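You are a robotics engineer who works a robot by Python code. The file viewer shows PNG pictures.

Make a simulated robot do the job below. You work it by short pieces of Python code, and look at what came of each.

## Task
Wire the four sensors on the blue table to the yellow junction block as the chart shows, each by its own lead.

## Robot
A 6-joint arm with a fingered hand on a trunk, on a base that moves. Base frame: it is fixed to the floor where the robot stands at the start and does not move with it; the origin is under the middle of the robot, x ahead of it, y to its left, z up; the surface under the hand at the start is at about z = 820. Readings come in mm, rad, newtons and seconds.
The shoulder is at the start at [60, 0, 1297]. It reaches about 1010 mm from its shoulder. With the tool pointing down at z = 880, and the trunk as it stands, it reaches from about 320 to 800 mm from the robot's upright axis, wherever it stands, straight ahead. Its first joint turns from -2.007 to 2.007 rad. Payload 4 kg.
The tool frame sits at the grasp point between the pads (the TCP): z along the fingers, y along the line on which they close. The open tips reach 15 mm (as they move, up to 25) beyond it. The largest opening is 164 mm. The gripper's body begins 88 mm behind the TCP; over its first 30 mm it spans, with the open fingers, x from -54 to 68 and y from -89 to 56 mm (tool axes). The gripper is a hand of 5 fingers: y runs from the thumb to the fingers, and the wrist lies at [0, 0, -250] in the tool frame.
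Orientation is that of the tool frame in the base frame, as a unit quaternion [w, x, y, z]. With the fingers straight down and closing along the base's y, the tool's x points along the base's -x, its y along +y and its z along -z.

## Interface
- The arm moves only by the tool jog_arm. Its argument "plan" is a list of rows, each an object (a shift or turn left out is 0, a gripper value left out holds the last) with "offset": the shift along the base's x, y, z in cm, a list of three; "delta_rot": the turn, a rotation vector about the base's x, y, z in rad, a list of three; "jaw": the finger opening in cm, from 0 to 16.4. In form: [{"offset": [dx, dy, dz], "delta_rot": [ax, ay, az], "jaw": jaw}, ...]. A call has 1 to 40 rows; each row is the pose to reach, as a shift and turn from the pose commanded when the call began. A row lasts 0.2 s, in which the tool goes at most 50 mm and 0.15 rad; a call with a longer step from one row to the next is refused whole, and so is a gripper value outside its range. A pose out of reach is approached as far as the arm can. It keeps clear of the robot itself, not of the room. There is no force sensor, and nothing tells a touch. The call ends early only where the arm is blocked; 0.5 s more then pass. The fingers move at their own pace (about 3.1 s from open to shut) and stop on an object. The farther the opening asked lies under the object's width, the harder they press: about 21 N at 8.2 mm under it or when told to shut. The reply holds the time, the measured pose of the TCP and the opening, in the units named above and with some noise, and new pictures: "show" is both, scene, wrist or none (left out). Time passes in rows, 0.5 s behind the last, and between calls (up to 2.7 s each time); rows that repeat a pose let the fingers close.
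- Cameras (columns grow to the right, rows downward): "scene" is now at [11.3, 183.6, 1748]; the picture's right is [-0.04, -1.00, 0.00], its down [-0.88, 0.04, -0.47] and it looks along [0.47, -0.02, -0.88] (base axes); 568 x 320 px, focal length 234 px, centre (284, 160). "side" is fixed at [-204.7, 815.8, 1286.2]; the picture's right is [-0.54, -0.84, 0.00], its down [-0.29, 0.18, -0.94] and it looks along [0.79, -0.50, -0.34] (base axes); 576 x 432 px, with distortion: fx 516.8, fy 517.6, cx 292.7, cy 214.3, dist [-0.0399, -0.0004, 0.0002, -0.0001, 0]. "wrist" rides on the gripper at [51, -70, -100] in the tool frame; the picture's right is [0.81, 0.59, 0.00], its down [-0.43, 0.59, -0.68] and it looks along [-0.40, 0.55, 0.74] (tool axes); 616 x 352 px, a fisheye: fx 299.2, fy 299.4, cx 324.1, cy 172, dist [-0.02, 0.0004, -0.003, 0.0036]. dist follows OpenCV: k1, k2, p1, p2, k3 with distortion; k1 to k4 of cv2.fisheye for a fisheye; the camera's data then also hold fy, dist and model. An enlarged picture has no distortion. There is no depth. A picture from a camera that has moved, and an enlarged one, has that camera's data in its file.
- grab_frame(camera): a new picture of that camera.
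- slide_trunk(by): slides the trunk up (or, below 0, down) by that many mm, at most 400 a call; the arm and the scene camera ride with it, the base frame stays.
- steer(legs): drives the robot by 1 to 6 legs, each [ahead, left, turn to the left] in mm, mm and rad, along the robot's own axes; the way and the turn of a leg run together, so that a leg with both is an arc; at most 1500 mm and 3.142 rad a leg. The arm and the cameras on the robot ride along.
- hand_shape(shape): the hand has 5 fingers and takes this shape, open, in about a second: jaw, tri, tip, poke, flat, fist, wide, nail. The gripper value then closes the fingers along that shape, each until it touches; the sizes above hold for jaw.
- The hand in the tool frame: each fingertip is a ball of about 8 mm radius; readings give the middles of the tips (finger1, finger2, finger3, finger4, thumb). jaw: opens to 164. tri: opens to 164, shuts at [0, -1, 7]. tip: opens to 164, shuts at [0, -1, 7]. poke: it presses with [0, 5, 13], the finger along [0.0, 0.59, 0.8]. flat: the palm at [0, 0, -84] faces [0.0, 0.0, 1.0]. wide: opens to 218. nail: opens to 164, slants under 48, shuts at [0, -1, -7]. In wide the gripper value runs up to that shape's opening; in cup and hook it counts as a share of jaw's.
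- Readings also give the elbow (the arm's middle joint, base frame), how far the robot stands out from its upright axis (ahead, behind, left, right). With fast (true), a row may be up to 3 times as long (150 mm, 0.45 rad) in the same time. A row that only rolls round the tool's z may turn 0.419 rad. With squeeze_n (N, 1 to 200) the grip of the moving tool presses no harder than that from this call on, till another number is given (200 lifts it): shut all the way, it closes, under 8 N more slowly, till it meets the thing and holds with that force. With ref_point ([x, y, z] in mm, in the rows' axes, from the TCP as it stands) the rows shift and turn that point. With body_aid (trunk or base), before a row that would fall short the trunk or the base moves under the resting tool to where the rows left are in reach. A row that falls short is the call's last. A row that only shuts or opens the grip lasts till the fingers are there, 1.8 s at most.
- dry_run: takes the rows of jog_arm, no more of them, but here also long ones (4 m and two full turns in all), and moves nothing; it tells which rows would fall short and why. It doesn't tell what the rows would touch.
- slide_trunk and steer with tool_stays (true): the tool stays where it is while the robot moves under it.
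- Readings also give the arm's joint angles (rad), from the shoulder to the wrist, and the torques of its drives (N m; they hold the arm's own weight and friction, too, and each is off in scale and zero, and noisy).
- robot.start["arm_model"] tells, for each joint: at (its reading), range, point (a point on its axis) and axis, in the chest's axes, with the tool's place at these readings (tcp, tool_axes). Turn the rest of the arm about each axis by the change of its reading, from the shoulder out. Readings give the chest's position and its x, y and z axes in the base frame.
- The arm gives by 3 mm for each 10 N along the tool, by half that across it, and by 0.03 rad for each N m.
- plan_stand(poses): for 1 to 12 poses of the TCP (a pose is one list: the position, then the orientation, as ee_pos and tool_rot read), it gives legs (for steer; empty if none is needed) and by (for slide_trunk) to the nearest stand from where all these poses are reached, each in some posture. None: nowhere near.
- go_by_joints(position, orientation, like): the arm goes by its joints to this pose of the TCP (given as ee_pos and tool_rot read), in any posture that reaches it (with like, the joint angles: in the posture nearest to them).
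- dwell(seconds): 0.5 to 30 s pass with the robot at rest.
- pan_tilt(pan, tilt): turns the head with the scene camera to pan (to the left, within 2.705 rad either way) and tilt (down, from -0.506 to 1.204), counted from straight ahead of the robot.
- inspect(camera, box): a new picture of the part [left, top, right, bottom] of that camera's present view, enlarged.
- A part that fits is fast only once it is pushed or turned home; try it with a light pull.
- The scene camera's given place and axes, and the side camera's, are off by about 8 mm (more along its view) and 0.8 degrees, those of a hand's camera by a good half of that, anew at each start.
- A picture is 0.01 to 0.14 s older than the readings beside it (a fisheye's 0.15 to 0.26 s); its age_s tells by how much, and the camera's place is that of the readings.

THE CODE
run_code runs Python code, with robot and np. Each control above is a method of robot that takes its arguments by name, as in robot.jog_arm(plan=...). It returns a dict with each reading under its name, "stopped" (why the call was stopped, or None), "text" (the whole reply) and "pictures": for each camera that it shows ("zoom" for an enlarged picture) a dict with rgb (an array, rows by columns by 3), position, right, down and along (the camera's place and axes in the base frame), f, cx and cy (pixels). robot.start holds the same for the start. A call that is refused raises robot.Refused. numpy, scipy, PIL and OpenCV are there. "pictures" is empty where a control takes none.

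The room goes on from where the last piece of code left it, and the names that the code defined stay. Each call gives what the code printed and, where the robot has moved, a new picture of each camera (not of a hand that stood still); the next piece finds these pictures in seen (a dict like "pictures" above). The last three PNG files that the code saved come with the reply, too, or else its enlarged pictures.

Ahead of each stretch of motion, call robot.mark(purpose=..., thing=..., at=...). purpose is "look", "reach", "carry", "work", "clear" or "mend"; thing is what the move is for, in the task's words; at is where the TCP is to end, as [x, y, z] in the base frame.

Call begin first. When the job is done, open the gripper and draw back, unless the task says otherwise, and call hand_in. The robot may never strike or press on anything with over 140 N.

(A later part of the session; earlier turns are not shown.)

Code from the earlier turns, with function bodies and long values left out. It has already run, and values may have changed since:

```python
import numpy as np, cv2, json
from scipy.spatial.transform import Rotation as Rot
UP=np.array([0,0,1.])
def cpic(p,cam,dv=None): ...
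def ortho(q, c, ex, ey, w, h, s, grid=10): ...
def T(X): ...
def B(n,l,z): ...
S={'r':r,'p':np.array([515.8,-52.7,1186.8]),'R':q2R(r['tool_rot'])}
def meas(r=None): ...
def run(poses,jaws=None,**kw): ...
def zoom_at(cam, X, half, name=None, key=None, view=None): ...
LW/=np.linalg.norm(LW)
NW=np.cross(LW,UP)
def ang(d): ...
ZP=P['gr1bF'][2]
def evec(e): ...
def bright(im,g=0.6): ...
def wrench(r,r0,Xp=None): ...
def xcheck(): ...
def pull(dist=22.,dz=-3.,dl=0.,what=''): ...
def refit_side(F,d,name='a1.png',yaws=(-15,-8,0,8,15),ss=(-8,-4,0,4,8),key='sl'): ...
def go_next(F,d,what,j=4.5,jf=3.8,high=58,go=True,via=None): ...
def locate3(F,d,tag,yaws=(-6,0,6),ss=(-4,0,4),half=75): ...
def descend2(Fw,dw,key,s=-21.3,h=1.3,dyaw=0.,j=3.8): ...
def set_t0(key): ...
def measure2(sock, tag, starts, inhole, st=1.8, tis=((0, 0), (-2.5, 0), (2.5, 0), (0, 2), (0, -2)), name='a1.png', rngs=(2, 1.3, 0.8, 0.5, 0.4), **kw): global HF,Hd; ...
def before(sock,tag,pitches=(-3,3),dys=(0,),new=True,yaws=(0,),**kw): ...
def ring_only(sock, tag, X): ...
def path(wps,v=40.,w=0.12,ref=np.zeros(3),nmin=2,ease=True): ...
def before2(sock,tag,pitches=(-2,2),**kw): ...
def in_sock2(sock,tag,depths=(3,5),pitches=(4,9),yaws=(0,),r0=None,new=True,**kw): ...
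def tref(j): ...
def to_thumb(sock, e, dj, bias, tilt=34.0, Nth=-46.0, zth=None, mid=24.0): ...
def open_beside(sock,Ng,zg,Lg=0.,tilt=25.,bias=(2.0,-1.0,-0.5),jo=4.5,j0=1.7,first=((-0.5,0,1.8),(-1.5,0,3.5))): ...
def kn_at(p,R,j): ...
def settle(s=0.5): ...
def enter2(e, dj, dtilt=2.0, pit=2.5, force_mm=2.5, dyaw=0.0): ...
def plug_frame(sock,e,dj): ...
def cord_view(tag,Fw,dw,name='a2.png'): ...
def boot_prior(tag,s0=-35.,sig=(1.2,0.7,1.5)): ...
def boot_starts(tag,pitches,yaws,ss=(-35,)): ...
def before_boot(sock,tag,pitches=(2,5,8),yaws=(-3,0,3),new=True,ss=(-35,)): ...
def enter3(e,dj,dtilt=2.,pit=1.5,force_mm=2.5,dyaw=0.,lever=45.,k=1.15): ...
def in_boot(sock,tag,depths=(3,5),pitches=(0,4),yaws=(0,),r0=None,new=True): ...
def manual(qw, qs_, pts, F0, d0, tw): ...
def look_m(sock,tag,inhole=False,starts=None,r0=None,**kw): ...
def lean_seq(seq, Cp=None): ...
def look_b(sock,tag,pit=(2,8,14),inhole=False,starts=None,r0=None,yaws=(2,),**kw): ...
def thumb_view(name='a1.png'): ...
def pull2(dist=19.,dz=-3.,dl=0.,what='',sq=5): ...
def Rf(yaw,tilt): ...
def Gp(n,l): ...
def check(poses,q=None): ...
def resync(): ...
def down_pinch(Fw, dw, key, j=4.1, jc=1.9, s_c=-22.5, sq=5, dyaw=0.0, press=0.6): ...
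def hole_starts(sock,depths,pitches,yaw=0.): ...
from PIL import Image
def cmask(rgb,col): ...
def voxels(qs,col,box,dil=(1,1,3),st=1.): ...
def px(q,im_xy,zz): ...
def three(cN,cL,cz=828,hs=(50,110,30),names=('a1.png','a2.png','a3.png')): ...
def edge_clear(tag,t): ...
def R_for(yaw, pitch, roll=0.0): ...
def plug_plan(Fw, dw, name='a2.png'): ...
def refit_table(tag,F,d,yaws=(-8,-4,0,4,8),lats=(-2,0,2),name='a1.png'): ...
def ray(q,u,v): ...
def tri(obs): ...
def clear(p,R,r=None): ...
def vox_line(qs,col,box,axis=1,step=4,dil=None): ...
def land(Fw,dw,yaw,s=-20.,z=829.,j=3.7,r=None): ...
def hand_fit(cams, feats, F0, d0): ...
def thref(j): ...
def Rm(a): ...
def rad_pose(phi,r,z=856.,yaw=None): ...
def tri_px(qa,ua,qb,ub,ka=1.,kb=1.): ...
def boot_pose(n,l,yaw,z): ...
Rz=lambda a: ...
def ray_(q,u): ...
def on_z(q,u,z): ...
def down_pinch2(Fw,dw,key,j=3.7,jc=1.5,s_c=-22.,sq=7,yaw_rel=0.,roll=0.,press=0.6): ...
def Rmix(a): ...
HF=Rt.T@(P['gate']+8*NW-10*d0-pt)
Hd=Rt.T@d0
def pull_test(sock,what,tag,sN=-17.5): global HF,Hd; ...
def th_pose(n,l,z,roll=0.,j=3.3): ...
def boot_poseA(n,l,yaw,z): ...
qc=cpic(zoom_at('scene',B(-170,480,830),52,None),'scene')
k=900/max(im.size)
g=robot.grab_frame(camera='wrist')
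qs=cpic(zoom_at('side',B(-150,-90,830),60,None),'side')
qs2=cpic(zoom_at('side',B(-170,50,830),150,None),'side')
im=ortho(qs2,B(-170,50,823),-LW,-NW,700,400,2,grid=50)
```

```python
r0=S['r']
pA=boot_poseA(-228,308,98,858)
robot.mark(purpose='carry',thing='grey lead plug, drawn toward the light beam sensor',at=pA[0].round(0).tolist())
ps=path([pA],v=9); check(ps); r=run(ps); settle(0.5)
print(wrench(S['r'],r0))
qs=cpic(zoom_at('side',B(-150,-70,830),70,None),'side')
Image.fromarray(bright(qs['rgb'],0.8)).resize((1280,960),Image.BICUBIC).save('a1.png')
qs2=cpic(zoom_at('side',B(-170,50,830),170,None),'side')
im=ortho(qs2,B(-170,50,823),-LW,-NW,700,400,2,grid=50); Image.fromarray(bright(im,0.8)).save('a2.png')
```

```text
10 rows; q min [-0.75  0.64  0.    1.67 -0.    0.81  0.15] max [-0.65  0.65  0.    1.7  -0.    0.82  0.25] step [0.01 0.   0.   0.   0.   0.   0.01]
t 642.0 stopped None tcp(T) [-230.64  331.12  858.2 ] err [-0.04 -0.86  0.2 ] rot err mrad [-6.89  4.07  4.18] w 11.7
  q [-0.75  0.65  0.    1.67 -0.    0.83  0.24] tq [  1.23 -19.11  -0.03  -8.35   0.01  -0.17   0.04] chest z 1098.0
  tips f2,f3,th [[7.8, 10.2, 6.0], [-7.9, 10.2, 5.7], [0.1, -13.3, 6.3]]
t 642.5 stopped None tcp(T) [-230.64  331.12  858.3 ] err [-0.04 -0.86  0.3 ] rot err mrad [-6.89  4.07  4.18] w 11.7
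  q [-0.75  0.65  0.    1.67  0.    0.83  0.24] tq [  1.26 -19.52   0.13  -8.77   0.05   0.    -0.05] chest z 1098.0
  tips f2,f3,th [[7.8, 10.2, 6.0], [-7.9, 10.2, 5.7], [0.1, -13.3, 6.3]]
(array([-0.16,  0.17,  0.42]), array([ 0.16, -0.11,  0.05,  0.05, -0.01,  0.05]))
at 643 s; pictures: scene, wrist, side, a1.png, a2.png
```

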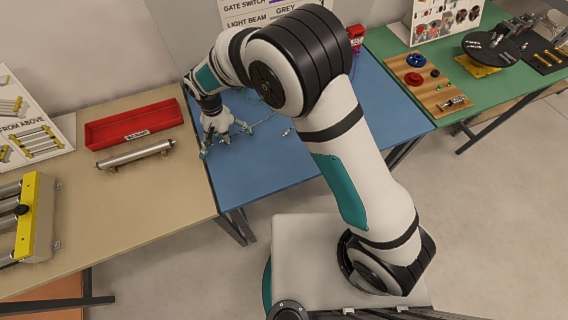

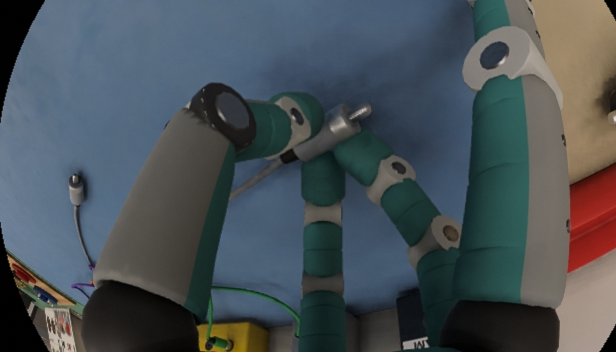

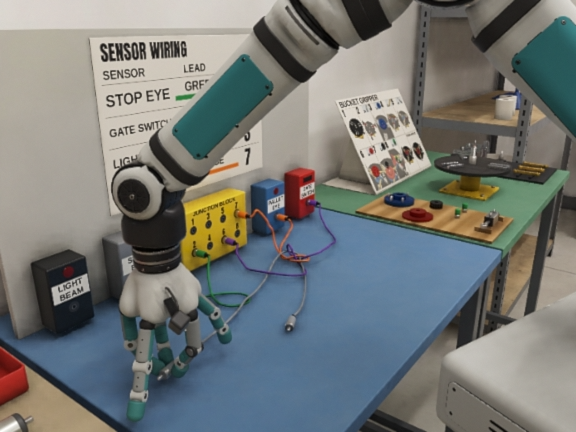

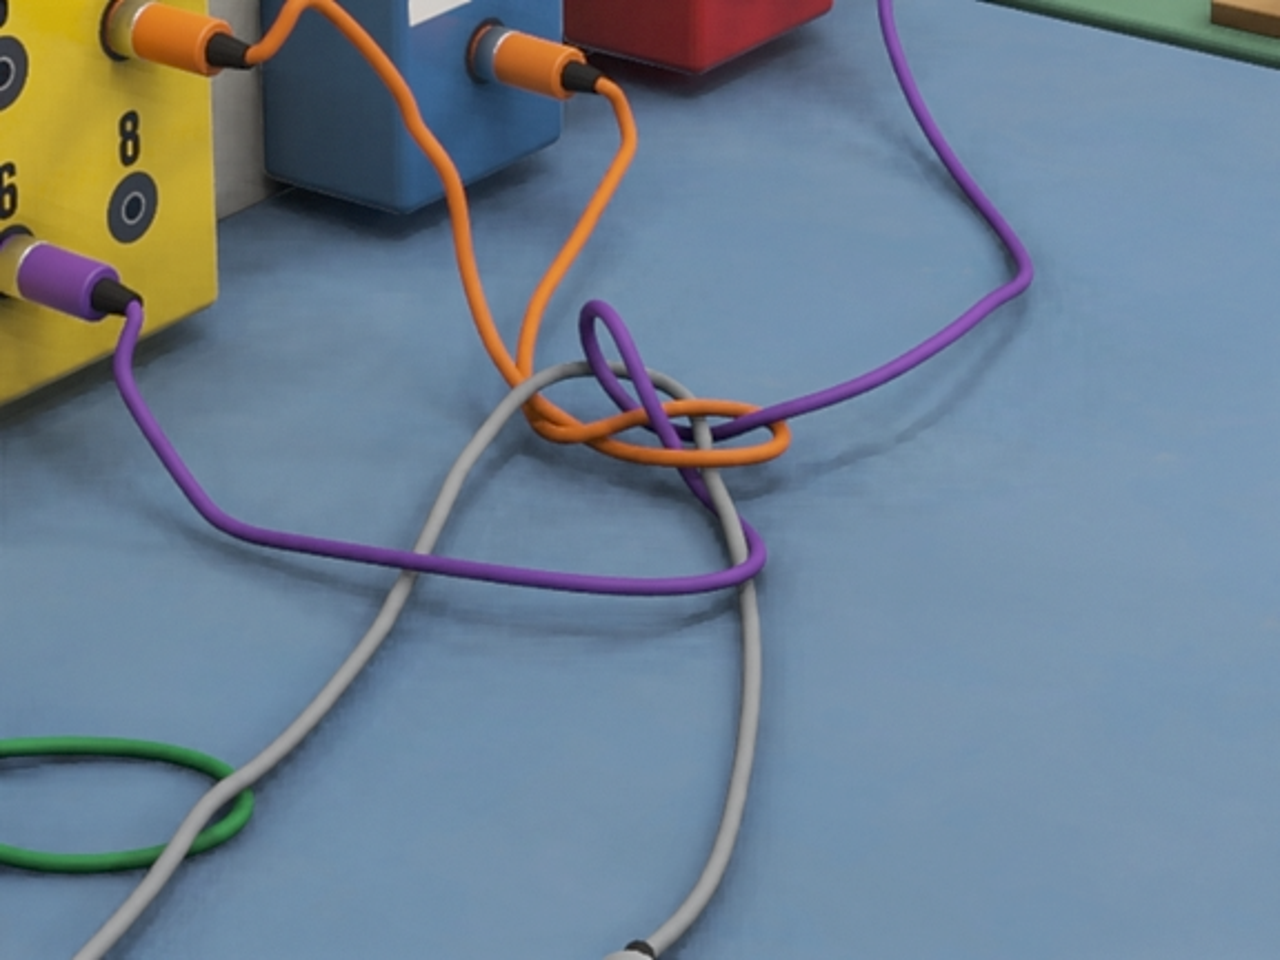

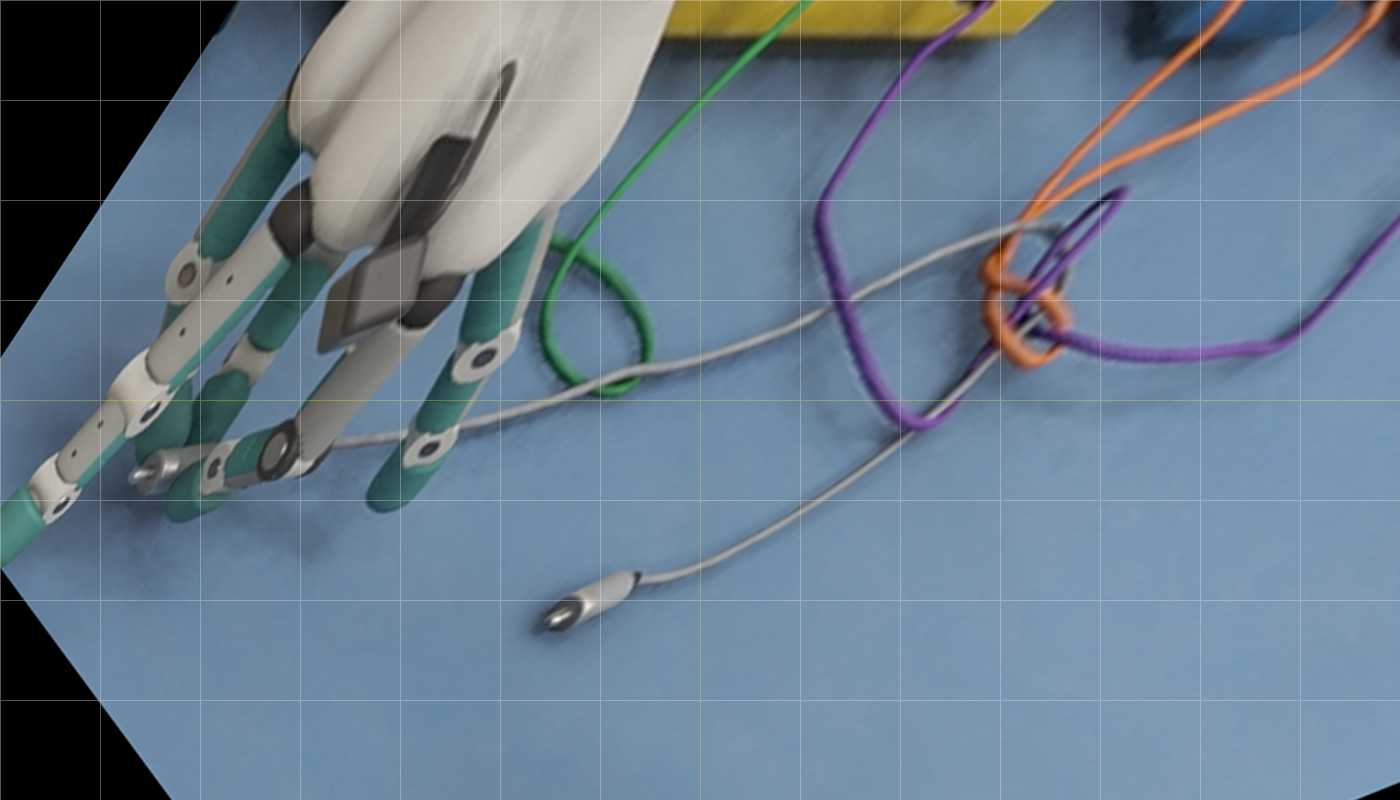

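```python
pA=boot_poseA(-240,358,96,858)
robot.mark(purpose='carry',thing='grey lead plug, drawn toward the light beam sensor',at=pA[0].round(0).tolist())
ps=path([pA],v=8); check(ps); r=run(ps); settle(0.5)
print(wrench(S['r'],r0))
qs=cpic(zoom_at('side',B(-150,-70,830),70,None),'side')
Image.fromarray(bright(qs['rgb'],0.8)).resize((1280,960),Image.BICUBIC).save('a1.png')
qs2=cpic(zoom_at('side',B(-170,50,830),170,None),'side')
im=ortho(qs2,B(-170,50,823),-LW,-NW,700,400,2,grid=50); Image.fromarray(bright(im,0.8)).save('a2.png')
```

```text
10 rows; q min [-0.84  0.65  0.    1.63 -0.    0.82  0.25] max [-0.75  0.67  0.    1.67 -0.    0.84  0.37] step [0.01 0.   0.   0.01 0.   0.   0.02]
t 644.7 stopped None tcp(T) [-241.33  381.2   858.4 ] err [ 0.43 -0.86  0.4 ] rot err mrad [-8.91  0.78  1.36] w 11.6
  q [-0.83  0.67  0.    1.63 -0.    0.85  0.37] tq [  0.38 -19.64   0.46  -8.55   0.16  -0.06  -0.04] chest z 1098.0
  tips f2,f3,th [[7.8, 10.2, 6.0], [-7.9, 10.2, 5.7], [0.1, -13.3, 6.3]]
t 645.3 stopped None tcp(T) [-241.33  381.2   858.3 ] err [ 0.43 -0.86  0.3 ] rot err mrad [-6.16  1.44 -0.35] w 11.6
  q [-0.83  0.67  0.    1.63 -0.    0.85  0.37] tq [  1.22 -19.64  -0.08  -9.04   0.15  -0.06  -0.11] chest z 1098.0
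  tips f2,f3,th [[7.8, 10.2, 6.0], [-7.9, 10.2, 5.7], [0.1, -13.3, 6.3]]
(array([-0.09,  0.55,  0.67]), array([ 0.3 , -0.02, -0.  ,  0.09, -0.  , -0.  ]))
at 645 s; pictures: scene, wrist, side, a1.png, a2.png
```

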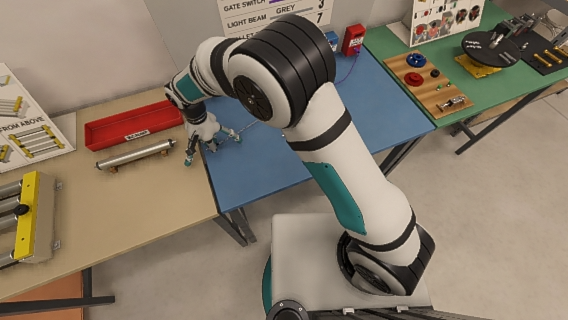

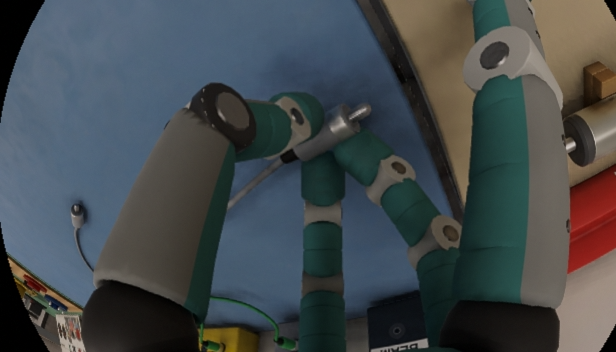

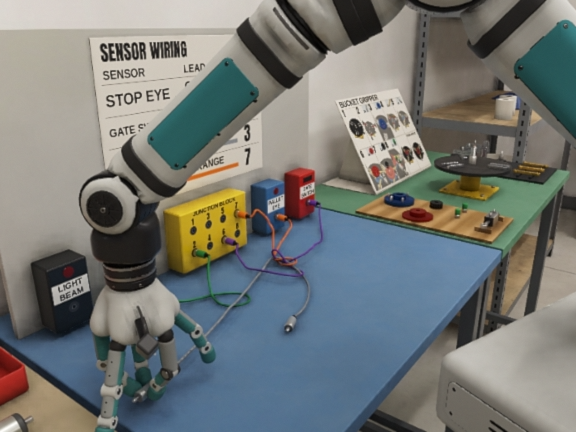

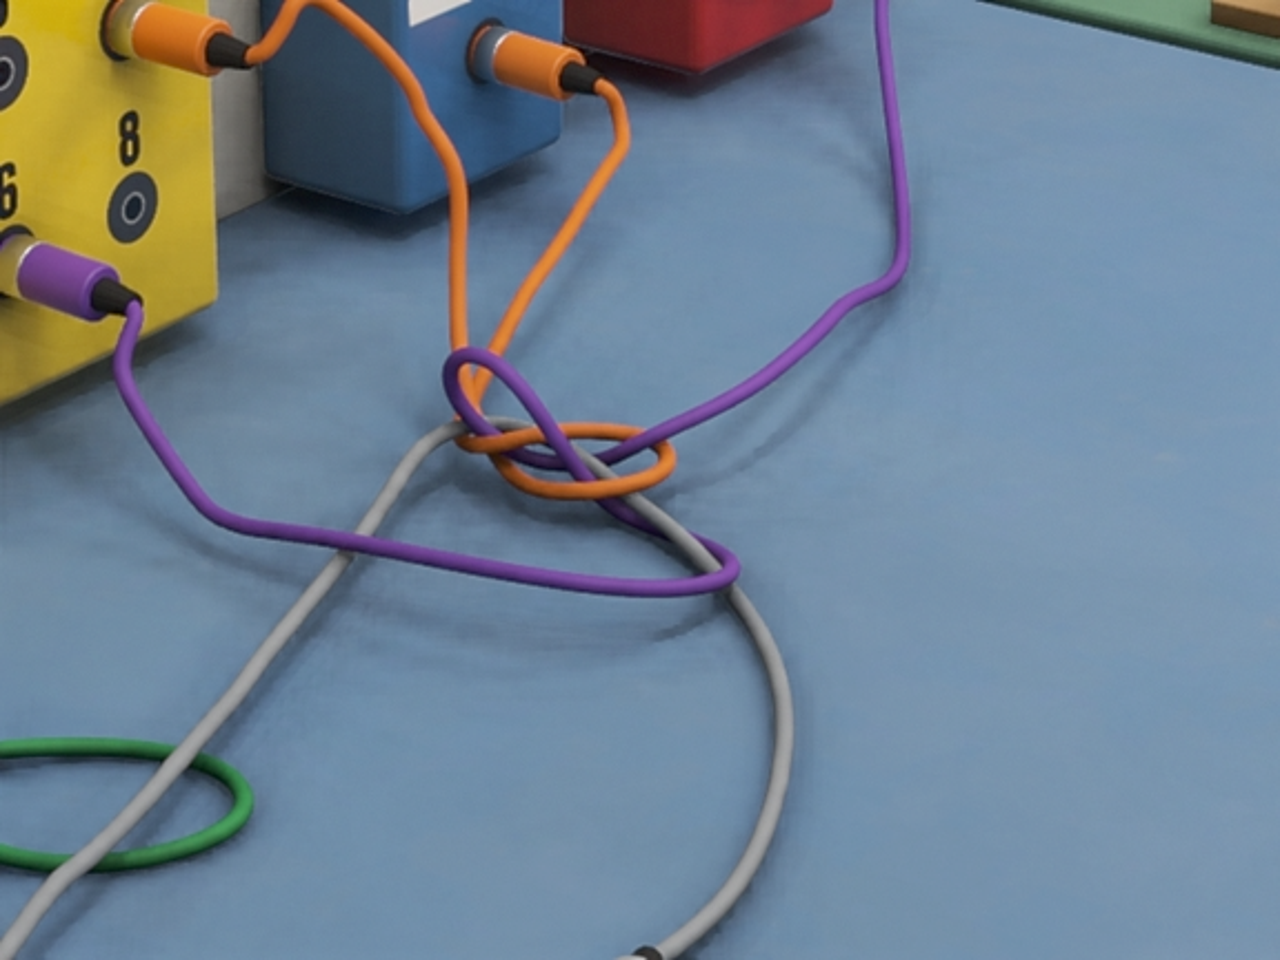

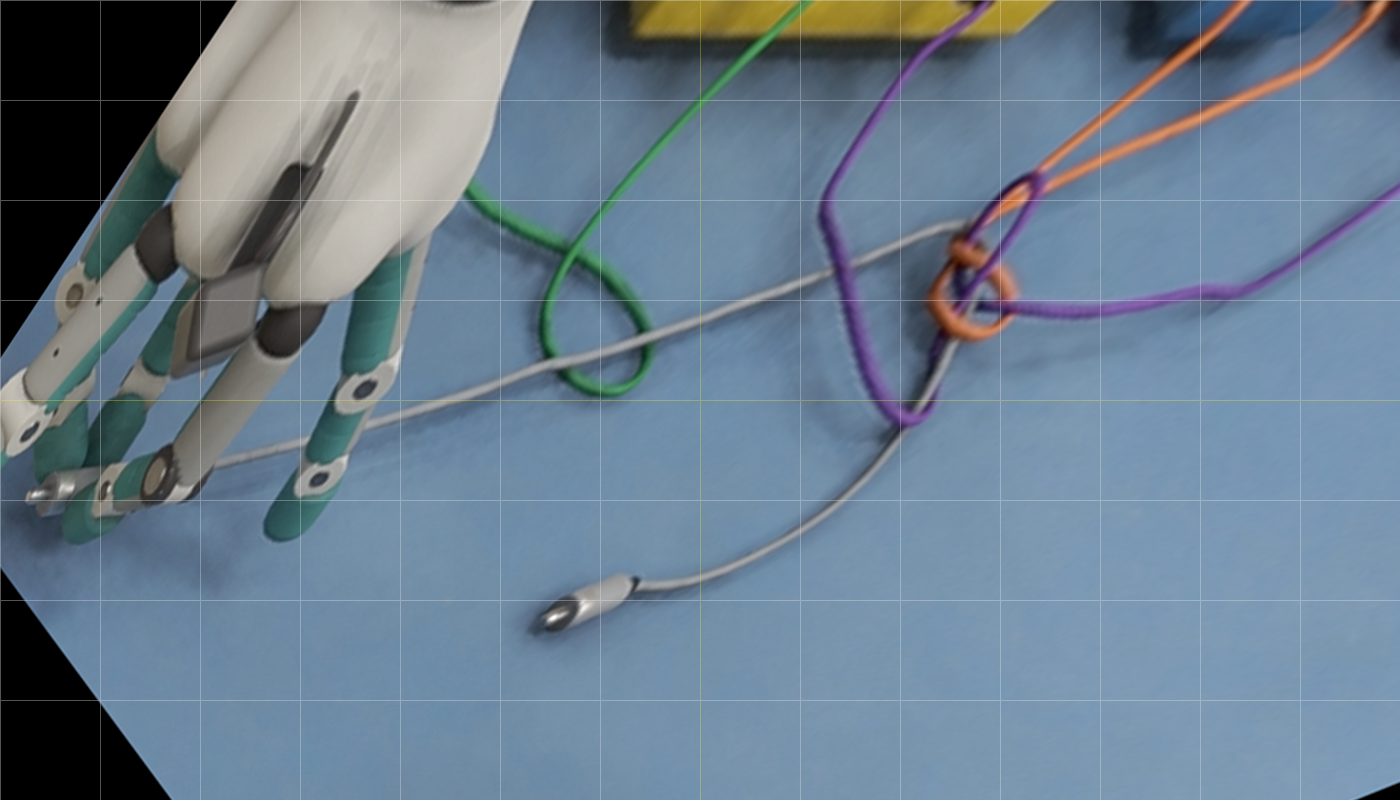

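```python
p_,R_=meas(); print([T(p_+R_@np.array(t)).round(0) for t in S['r']['fingertips']])
pA=boot_poseA(-250,376,98,858)
robot.mark(purpose='carry',thing='grey lead plug, drawn toward the light beam sensor',at=pA[0].round(0).tolist())
ps=path([pA],v=5); check(ps); r=run(ps); settle(0.5)
print(wrench(S['r'],r0))
qs=cpic(zoom_at('side',B(-150,-70,830),70,None),'side')
Image.fromarray(bright(qs['rgb'],0.8)).resize((1280,960),Image.BICUBIC).save('a1.png')
qs2=cpic(zoom_at('side',B(-170,50,830),170,None),'side')
im=ortho(qs2,B(-170,50,823),-LW,-NW,700,400,2,grid=50); Image.fromarray(bright(im,0.8)).save('a2.png')
```

```text
[array([-282.,  472.,  854.]), array([-232.,  390.,  852.]), array([-230.,  374.,  853.]), array([-261.,  289.,  853.]), array([-255.,  380.,  852.])]
6 rows; q min [-0.87  0.67  0.    1.63 -0.    0.84  0.37] max [-0.84  0.67  0.    1.63 -0.    0.84  0.37] step [0.01 0.   0.   0.   0.   0.   0.  ]
t 646.8 stopped None tcp(T) [-253.5   399.53  858.6 ] err [-0.91 -0.45  0.6 ] rot err mrad [-4.15  4.77 -4.74] w 11.6
  q [-0.87  0.67  0.    1.64  0.    0.84  0.38] tq [  0.63 -19.09   0.13  -8.75   0.23   0.02  -0.13] chest z 1098.0
  tips f2,f3,th [[7.8, 10.2, 6.0], [-7.6, 10.0, 5.3], [0.1, -13.3, 6.3]]
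t 647.3 stopped None tcp(T) [-253.56  399.66  858.5 ] err [-0.96 -0.32  0.5 ] rot err mrad [-5.17  3.05 -3.02] w 11.6
  q [-0.87  0.67  0.    1.64  0.    0.84  0.37] tq [  0.85 -19.59   0.24  -9.     0.3   -0.12  -0.03] chest z 1098.0
  tips f2,f3,th [[7.8, 10.2, 6.0], [-7.6, 10.0, 5.3], [0.1, -13.3, 6.3]]
(array([-0.27,  1.28,  0.36]), array([ 0.35, -0.1 ,  0.04,  0.11, -0.01,  0.08]))
at 647 s; pictures: scene, wrist, side, a1.png, a2.png
```

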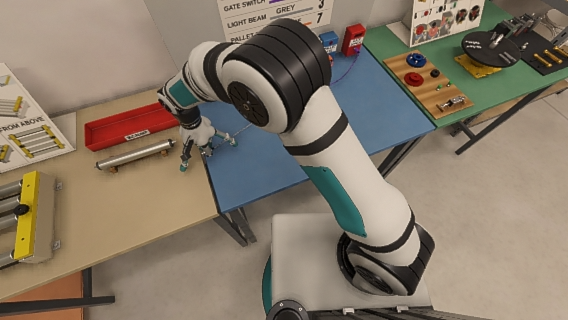

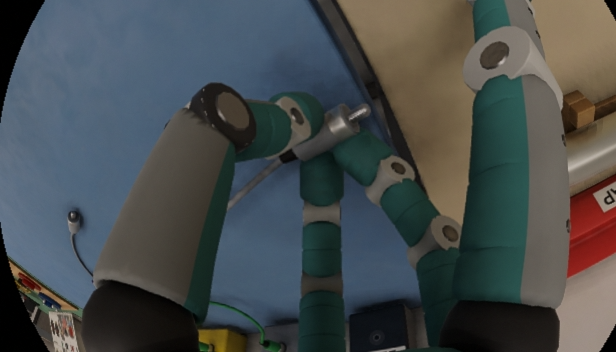

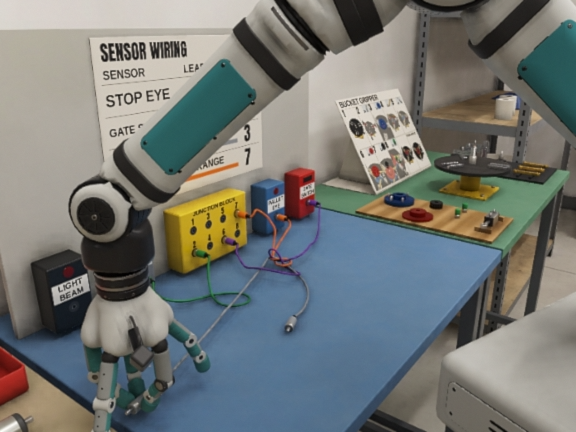

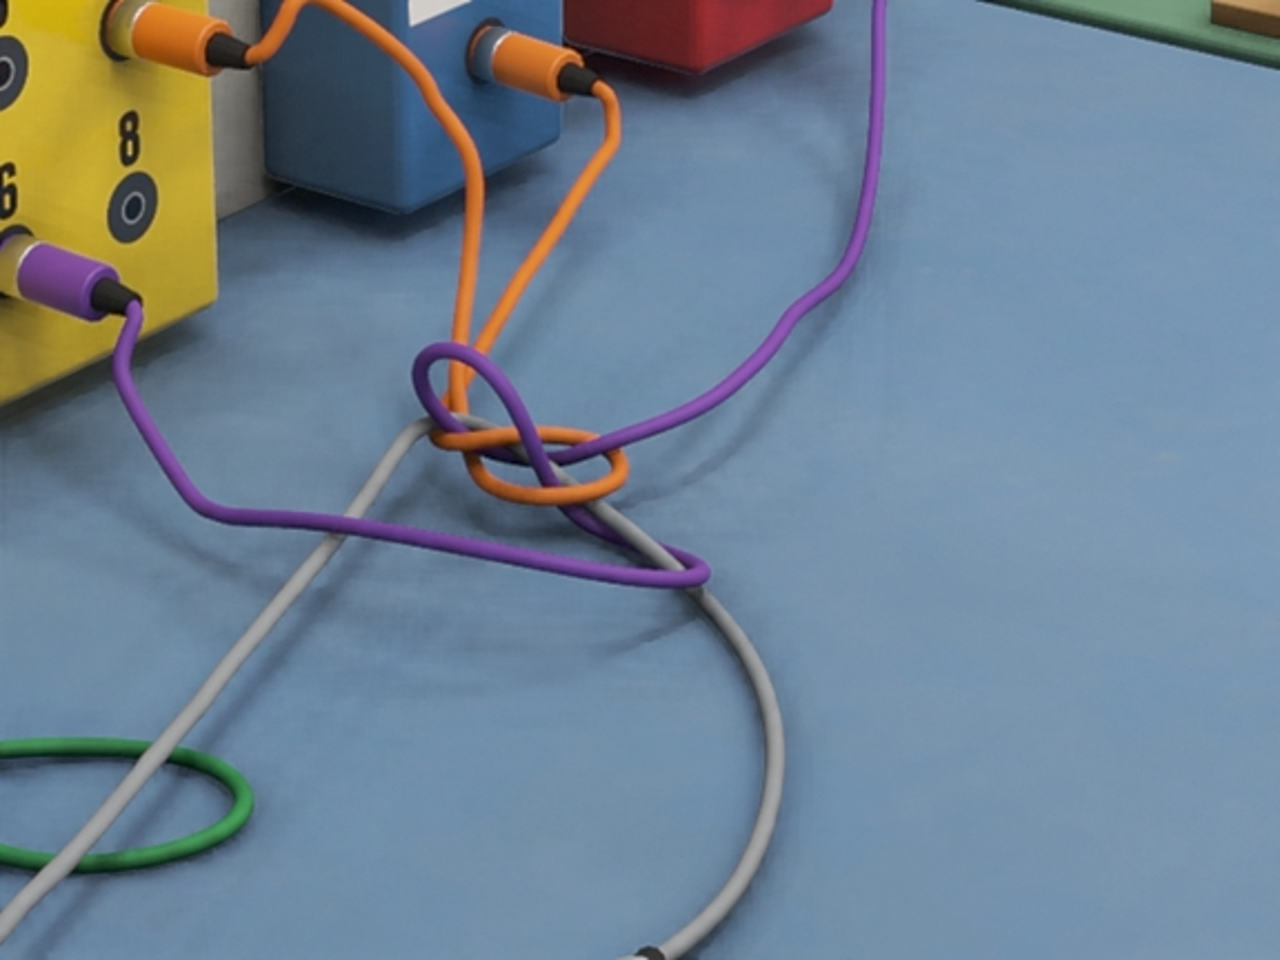

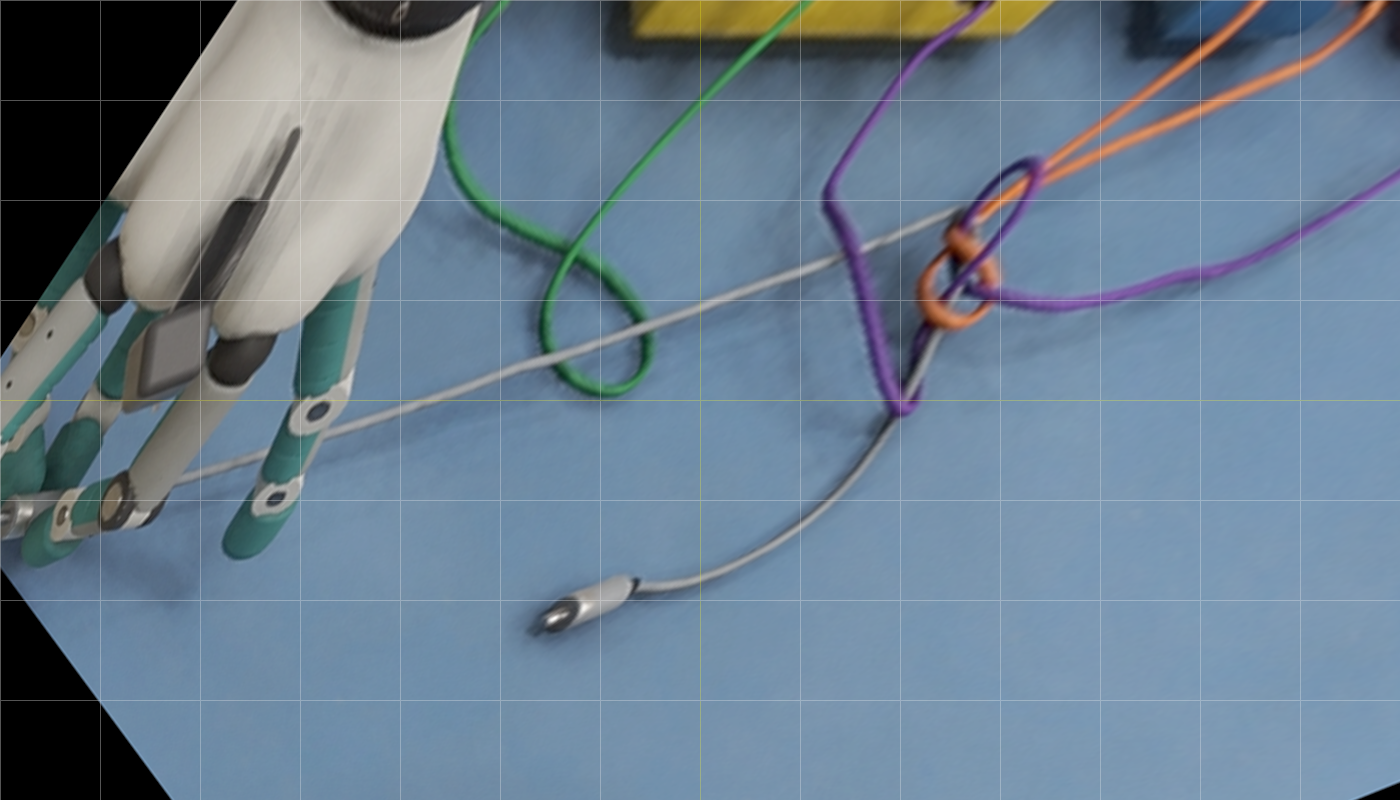

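```python
wps=[boot_poseA(-232,345,78,858),boot_poseA(-212,325,45,858),boot_poseA(-195,312,12,852),boot_poseA(-188,306,-8,842),boot_poseA(-188,306,-9,837.8)]
ps=path(wps,v=14,w=0.12); Q=check(ps)
ft=np.array(S['r']['fingertips'])
print([T(p+R@ft[0]).round(0).tolist() for p,R in ps[::2]])
print(min(clear(p,R)[::-1] for p,R in ps), clear(*ps[-1],r=S['r188']), clear(*ps[-1],r=S['r204']))
robot.mark(purpose='carry',thing='grey lead plug, laid in front of the light beam sensor',at=ps[-1][0].round(0).tolist())
r=run(ps); settle(0.5)
print(wrench(S['r'],r0))
qs2=cpic(zoom_at('side',B(-170,50,830),170,None),'side')
three(-185,290,828,hs=(70,150,40))
```

```text
21 rows; q min [-0.86  0.67  0.    1.45 -0.    0.84  0.41] max [-0.66  0.81  0.    1.63 -0.    0.9   2.03] step [0.02 0.01 0.   0.02 0.   0.01 0.11]
[[-288.0, 486.0, 854.0], [-264.0, 477.0, 854.0], [-234.0, 466.0, 854.0], [-199.0, 455.0, 854.0], [-164.0, 439.0, 854.0], [-132.0, 417.0, 854.0], [-104.0, 392.0, 852.0], [-85.0, 365.0, 848.0], [-71.0, 338.0, 845.0], [-66.0, 321.0, 839.0], [-66.0, 318.0, 834.0]]
(56.6, 'beam') ('beam', 39.0) ('beam', 37.9)
t 652.0 stopped None tcp(T) [-163.27  301.21  838.4 ] err [ 1.03 -0.27  0.6 ] rot err mrad [-4.39  3.57  3.93] w 12.0
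  q [-0.66  0.8   0.    1.45  0.    0.89  2.02] tq [  1.2  -21.85   0.57  -8.58  -0.02  -0.23  -0.11] chest z 1098.0
  tips f2,f3,th [[7.8, 10.2, 6.0], [-8.3, 11.3, 5.8], [0.1, -13.3, 6.3]]
t 652.5 stopped None tcp(T) [-163.44  301.06  838.5 ] err [ 0.87 -0.42  0.7 ] rot err mrad [-4.39  3.57  3.93] w 12.0
  q [-0.66  0.8   0.    1.46  0.    0.89  2.02] tq [  1.68 -21.79   0.01  -8.74   0.02  -0.07  -0.07] chest z 1098.0
  tips f2,f3,th [[7.8, 10.2, 6.0], [-8.3, 11.3, 5.8], [0.1, -13.3, 6.3]]
(array([-0.01, -0.16,  2.11]), array([ 0.36, -1.33,  0.66,  0.1 , -0.09,  0.03]))
at 652 s; pictures: scene, wrist, side, a1.png, a2.png, a3.png
```

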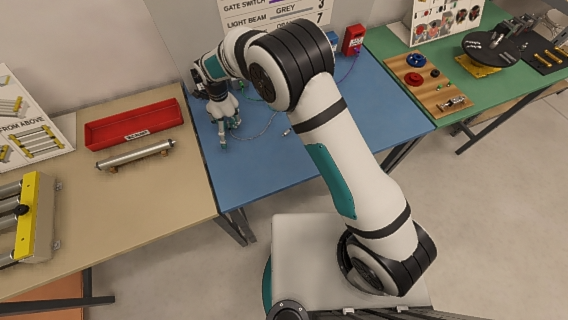

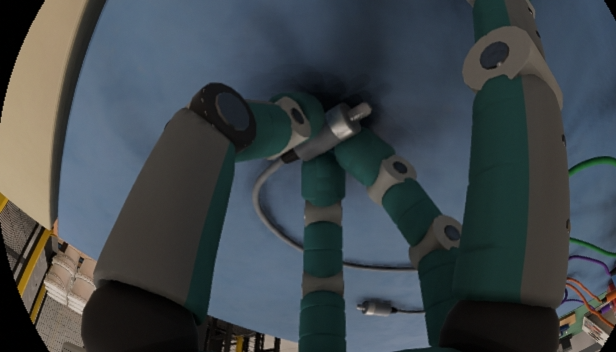

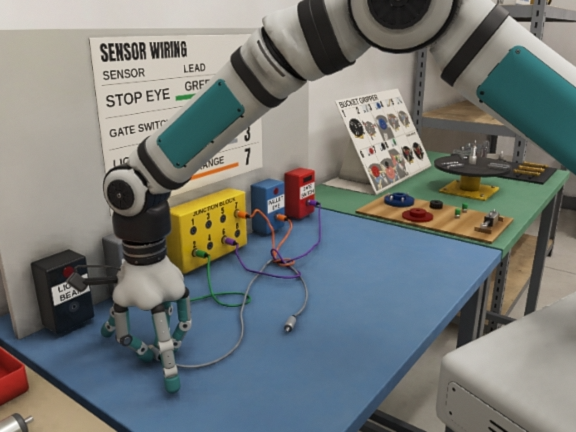

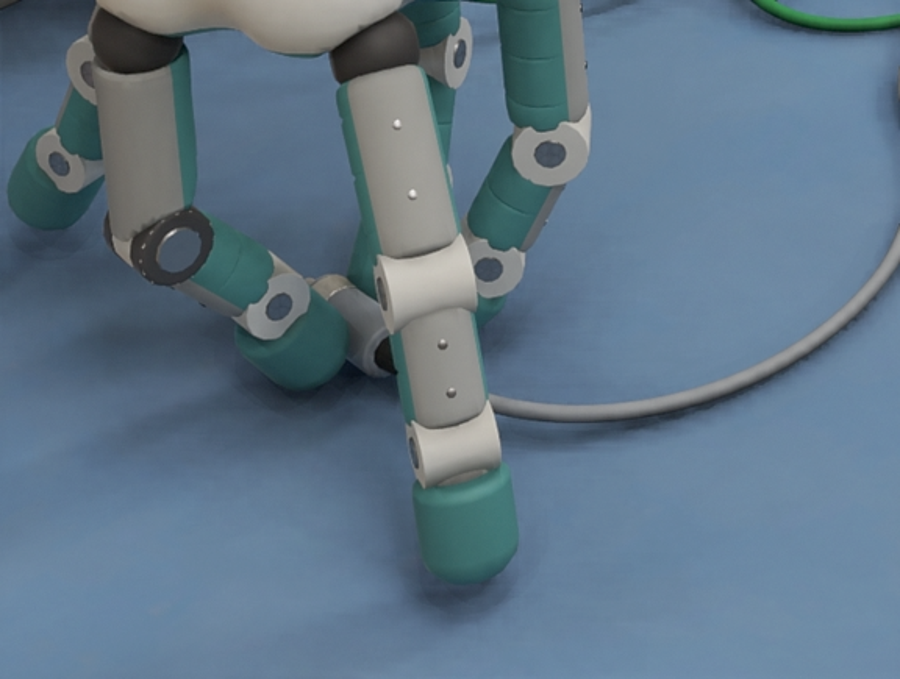

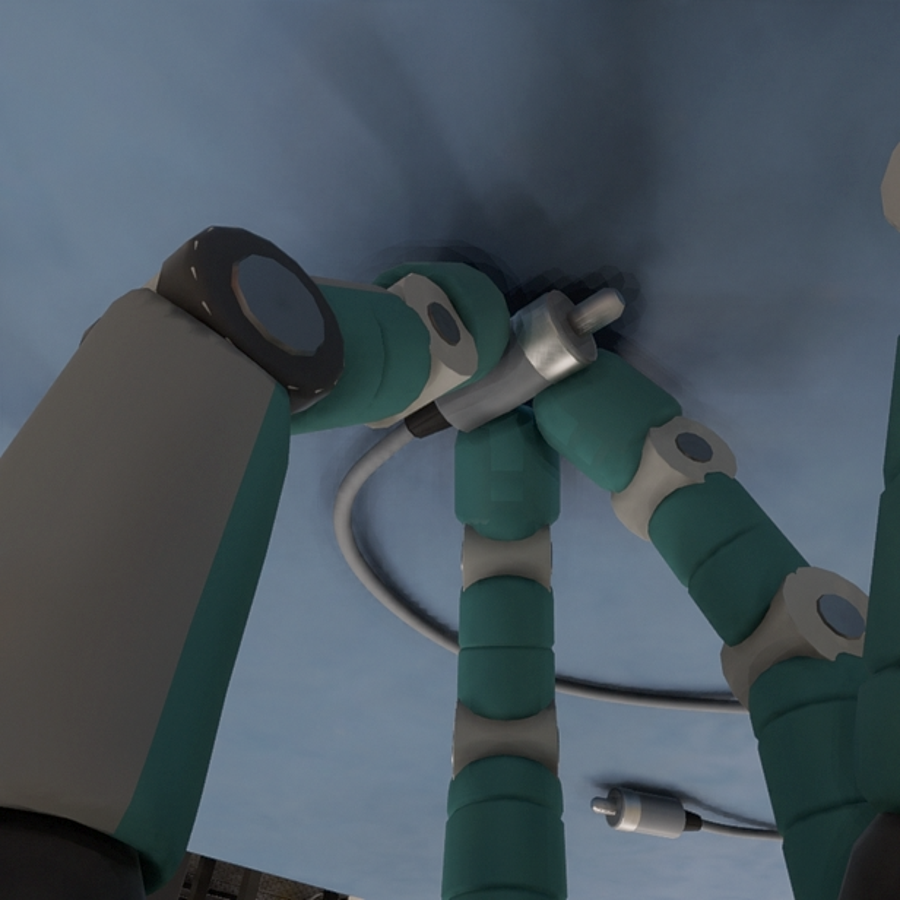

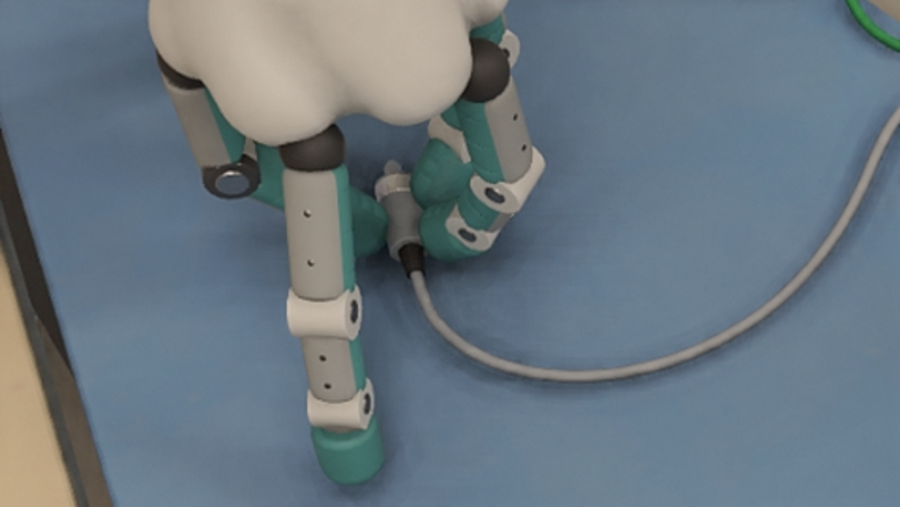

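```python
p_,R_=meas(); Fg=p_+R_@HF; dg=R_@Hd; dg[2]=0; dg/=np.linalg.norm(dg); Fg[2]=ZP
robot.mark(purpose='clear',thing='grey lead plug, let go for the lengthwise pinch',at=S['p'].round(0).tolist())
r=run([(S['p'].copy(),S['R'].copy())],[3.7]); settle(0.5)
print(T(Fg),ang(dg))
Fw,dw=locate3(Fg,Rot.from_rotvec(UP*np.radians(10)).apply(dg),'225',yaws=(-10,0,10,20),ss=(-4,0,4))
plug_plan(Fw,dw)
```

```text
t 654.1 stopped None tcp(T) [-163.4   301.15  838.6 ] err [ 0.9  -0.32  0.8 ] rot err mrad [-4.39  3.57  3.93] w 36.4
  q [-0.66  0.8   0.    1.46  0.    0.89  2.02] tq [  1.43 -21.83   0.56  -9.23  -0.04  -0.16  -0.02] chest z 1098.0
  tips f2,f3,th [[15.9, 20.9, 6.0], [-15.4, 21.1, 7.4], [-0.4, -26.4, 6.3]]
t 654.6 stopped None tcp(T) [-163.4   301.15  838.6 ] err [ 0.9  -0.32  0.8 ] rot err mrad [-4.39  3.57  3.93] w 36.4
  q [-0.66  0.8   0.    1.46  0.    0.89  2.02] tq [  1.28 -21.44  -0.23  -9.18  -0.02  -0.16   0.01] chest z 1098.0
  tips f2,f3,th [[15.9, 20.9, 6.0], [-15.4, 21.1, 7.4], [-0.4, -26.4, 6.3]]
[-149.57  300.27  827.47] [-7.86  0.  ]
score 59 free dz 2.1
wrist [-147.96  303.23  827.47] [1.29 0.  ] rel guess [ 1.71 -2.9   0.  ] picture-command [ 1.19 -1.92  1.93] picture-reading [ 0.29 -1.6   1.13]
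at 655 s; pictures: scene, wrist, side, a1.png, a2.png
```

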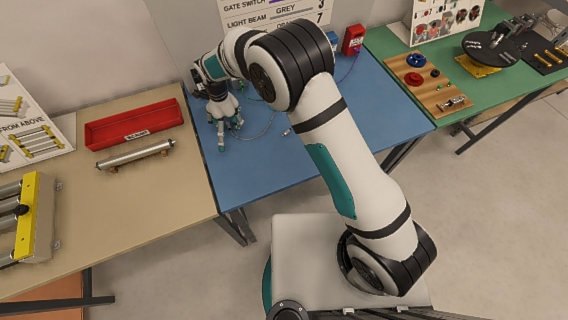

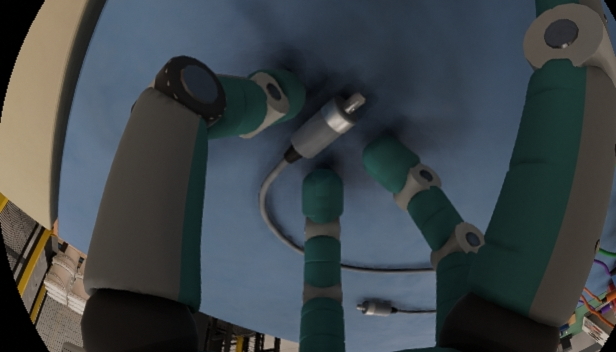

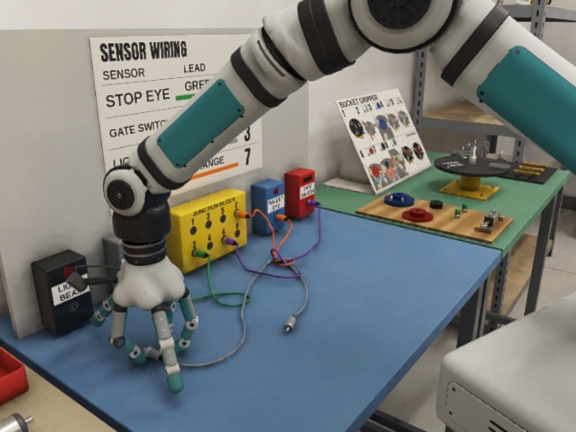

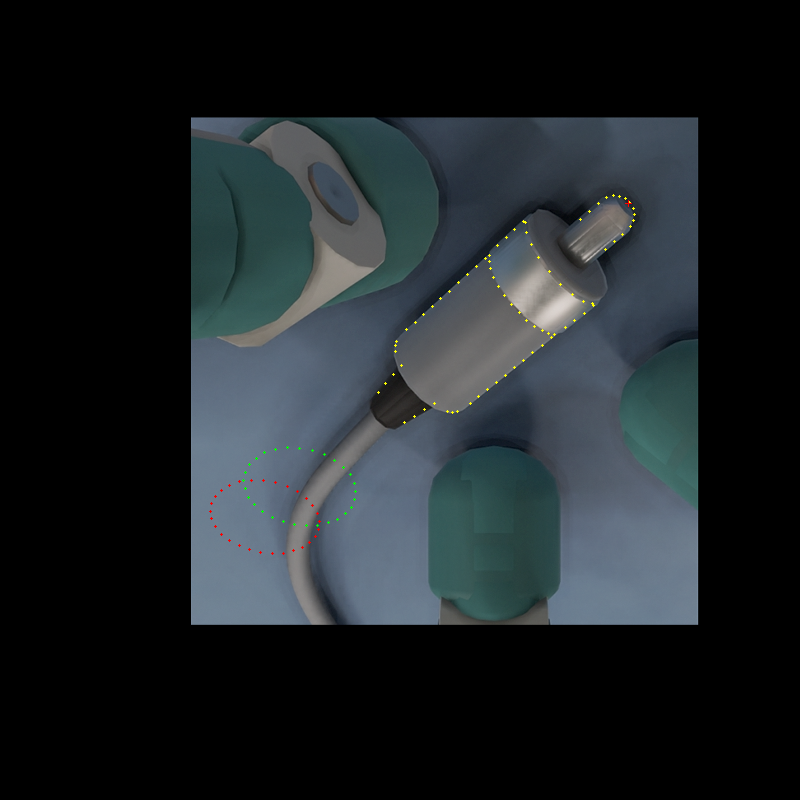

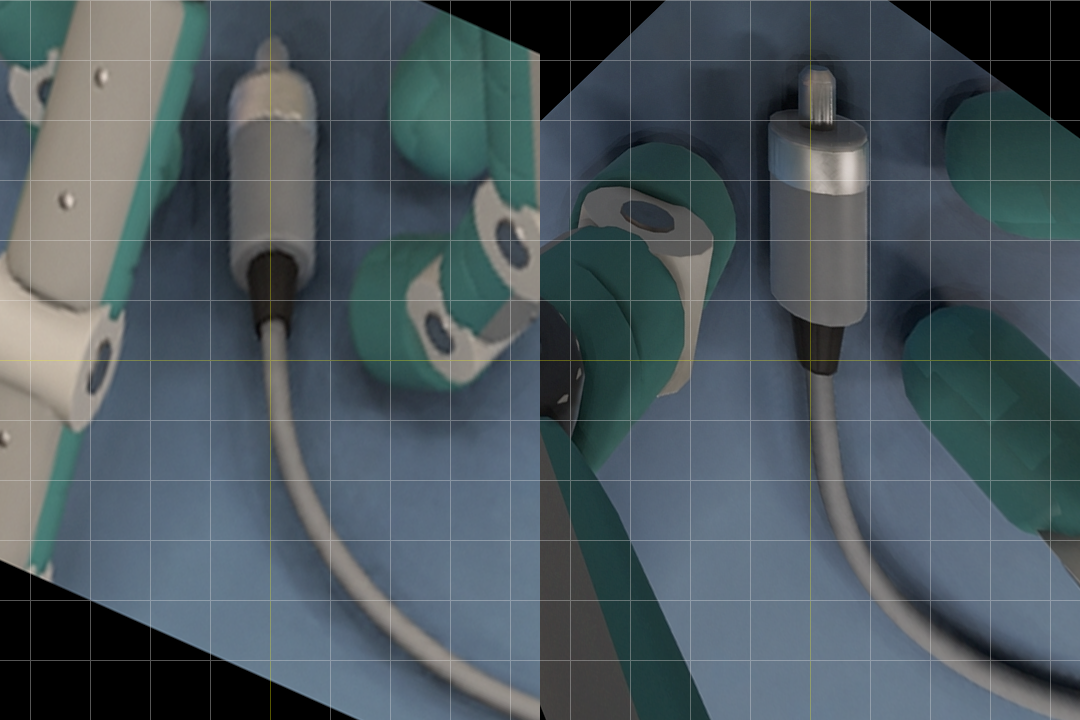

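```python
ph,Rh,tips=land(Fw,dw,ang(dw)[0]-2.5,s=-20,z=848); ph=ph-evec((1.2,-0.2,0))
p0,R0=S['p'].copy(),S['R'].copy()
wps=[(p0+UP*16,R0),(0.6*p0+0.4*ph+UP*16,Rf(-70,0)),(ph+UP*5,Rf(-20,0)),(ph,Rh)]
ps=path(wps,v=12,w=0.145); check(ps); print(min(clear(p,R)[::-1] for p,R in ps)); print([T(p+R@np.array(S['r']['fingertips'][0])).round(0).tolist() for p,R in ps[::2]]); print([T(p)[2].round(0) for p,R in ps])
robot.mark(purpose='reach',thing='grey lead plug, lengthwise pinch',at=ph.round(0).tolist())
r=run(ps); settle(0.5)
Fw,dw=locate3(Fw,dw,'226',yaws=(-4,0,4),ss=(-3,0,3))
plug_plan(Fw,dw)
```

```text
21 rows; q min [-0.68  0.71  0.    1.45 -0.    0.86  0.34] max [-0.66  0.8   0.    1.56 -0.    0.91  2.03] step [0.   0.01 0.   0.01 0.   0.01 0.14]
(37.7, 'beam')
[[-47.0, 320.0, 854.0], [-47.0, 320.0, 864.0], [-51.0, 330.0, 868.0], [-67.0, 358.0, 871.0], [-89.0, 382.0, 871.0], [-115.0, 401.0, 871.0], [-144.0, 414.0, 871.0], [-171.0, 420.0, 871.0], [-194.0, 422.0, 870.0], [-212.0, 420.0, 868.0], [-225.0, 417.0, 866.0]]
[np.float64(843.0), np.float64(849.0), np.float64(853.0), np.float64(855.0), np.float64(857.0), np.float64(859.0), np.float64(860.0), np.float64(861.0), np.float64(861.0), np.float64(861.0), np.float64(861.0), np.float64(860.0), np.float64(860.0), np.float64(860.0), np.float64(860.0), np.float64(860.0), np.float64(859.0), np.float64(858.0), np.float64(857.0), np.float64(856.0), np.float64(855.0)]
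t 659.2 stopped None tcp(T) [-189.31  302.23  856.4 ] err [ 1.22 -1.2   1.6 ] rot err mrad [-4.9   3.46  2.95] w 36.4
  q [-0.68  0.71  0.    1.56 -0.01  0.87  0.34] tq [  0.74 -20.54   0.25  -9.02   0.12  -0.08  -0.02] chest z 1098.0
  tips f2,f3,th [[15.9, 20.9, 6.0], [-15.4, 21.1, 7.4], [-0.4, -26.4, 6.3]]
t 659.7 stopped None tcp(T) [-189.5   302.31  856.2 ] err [ 1.03 -1.13  1.4 ] rot err mrad [-4.9   3.46  1.32] w 36.4
  q [-0.68  0.71  0.    1.56 -0.    0.87  0.34] tq [  1.31 -20.36  -0.05  -8.64   0.    -0.05   0.  ] chest z 1098.0
  tips f2,f3,th [[15.9, 20.9, 6.0], [-15.4, 21.1, 7.4], [-0.4, -26.4, 6.3]]
score 54 free dz -0.4
wrist [-148.38  303.73  827.47] [1.33 0.  ] rel guess [-0.4 -0.5  0. ] picture-command [ 0.35  0.02 -0.2 ] picture-reading [-0.68  1.15 -1.6 ]
at 660 s; pictures: scene, wrist, side, a1.png, a2.png
```

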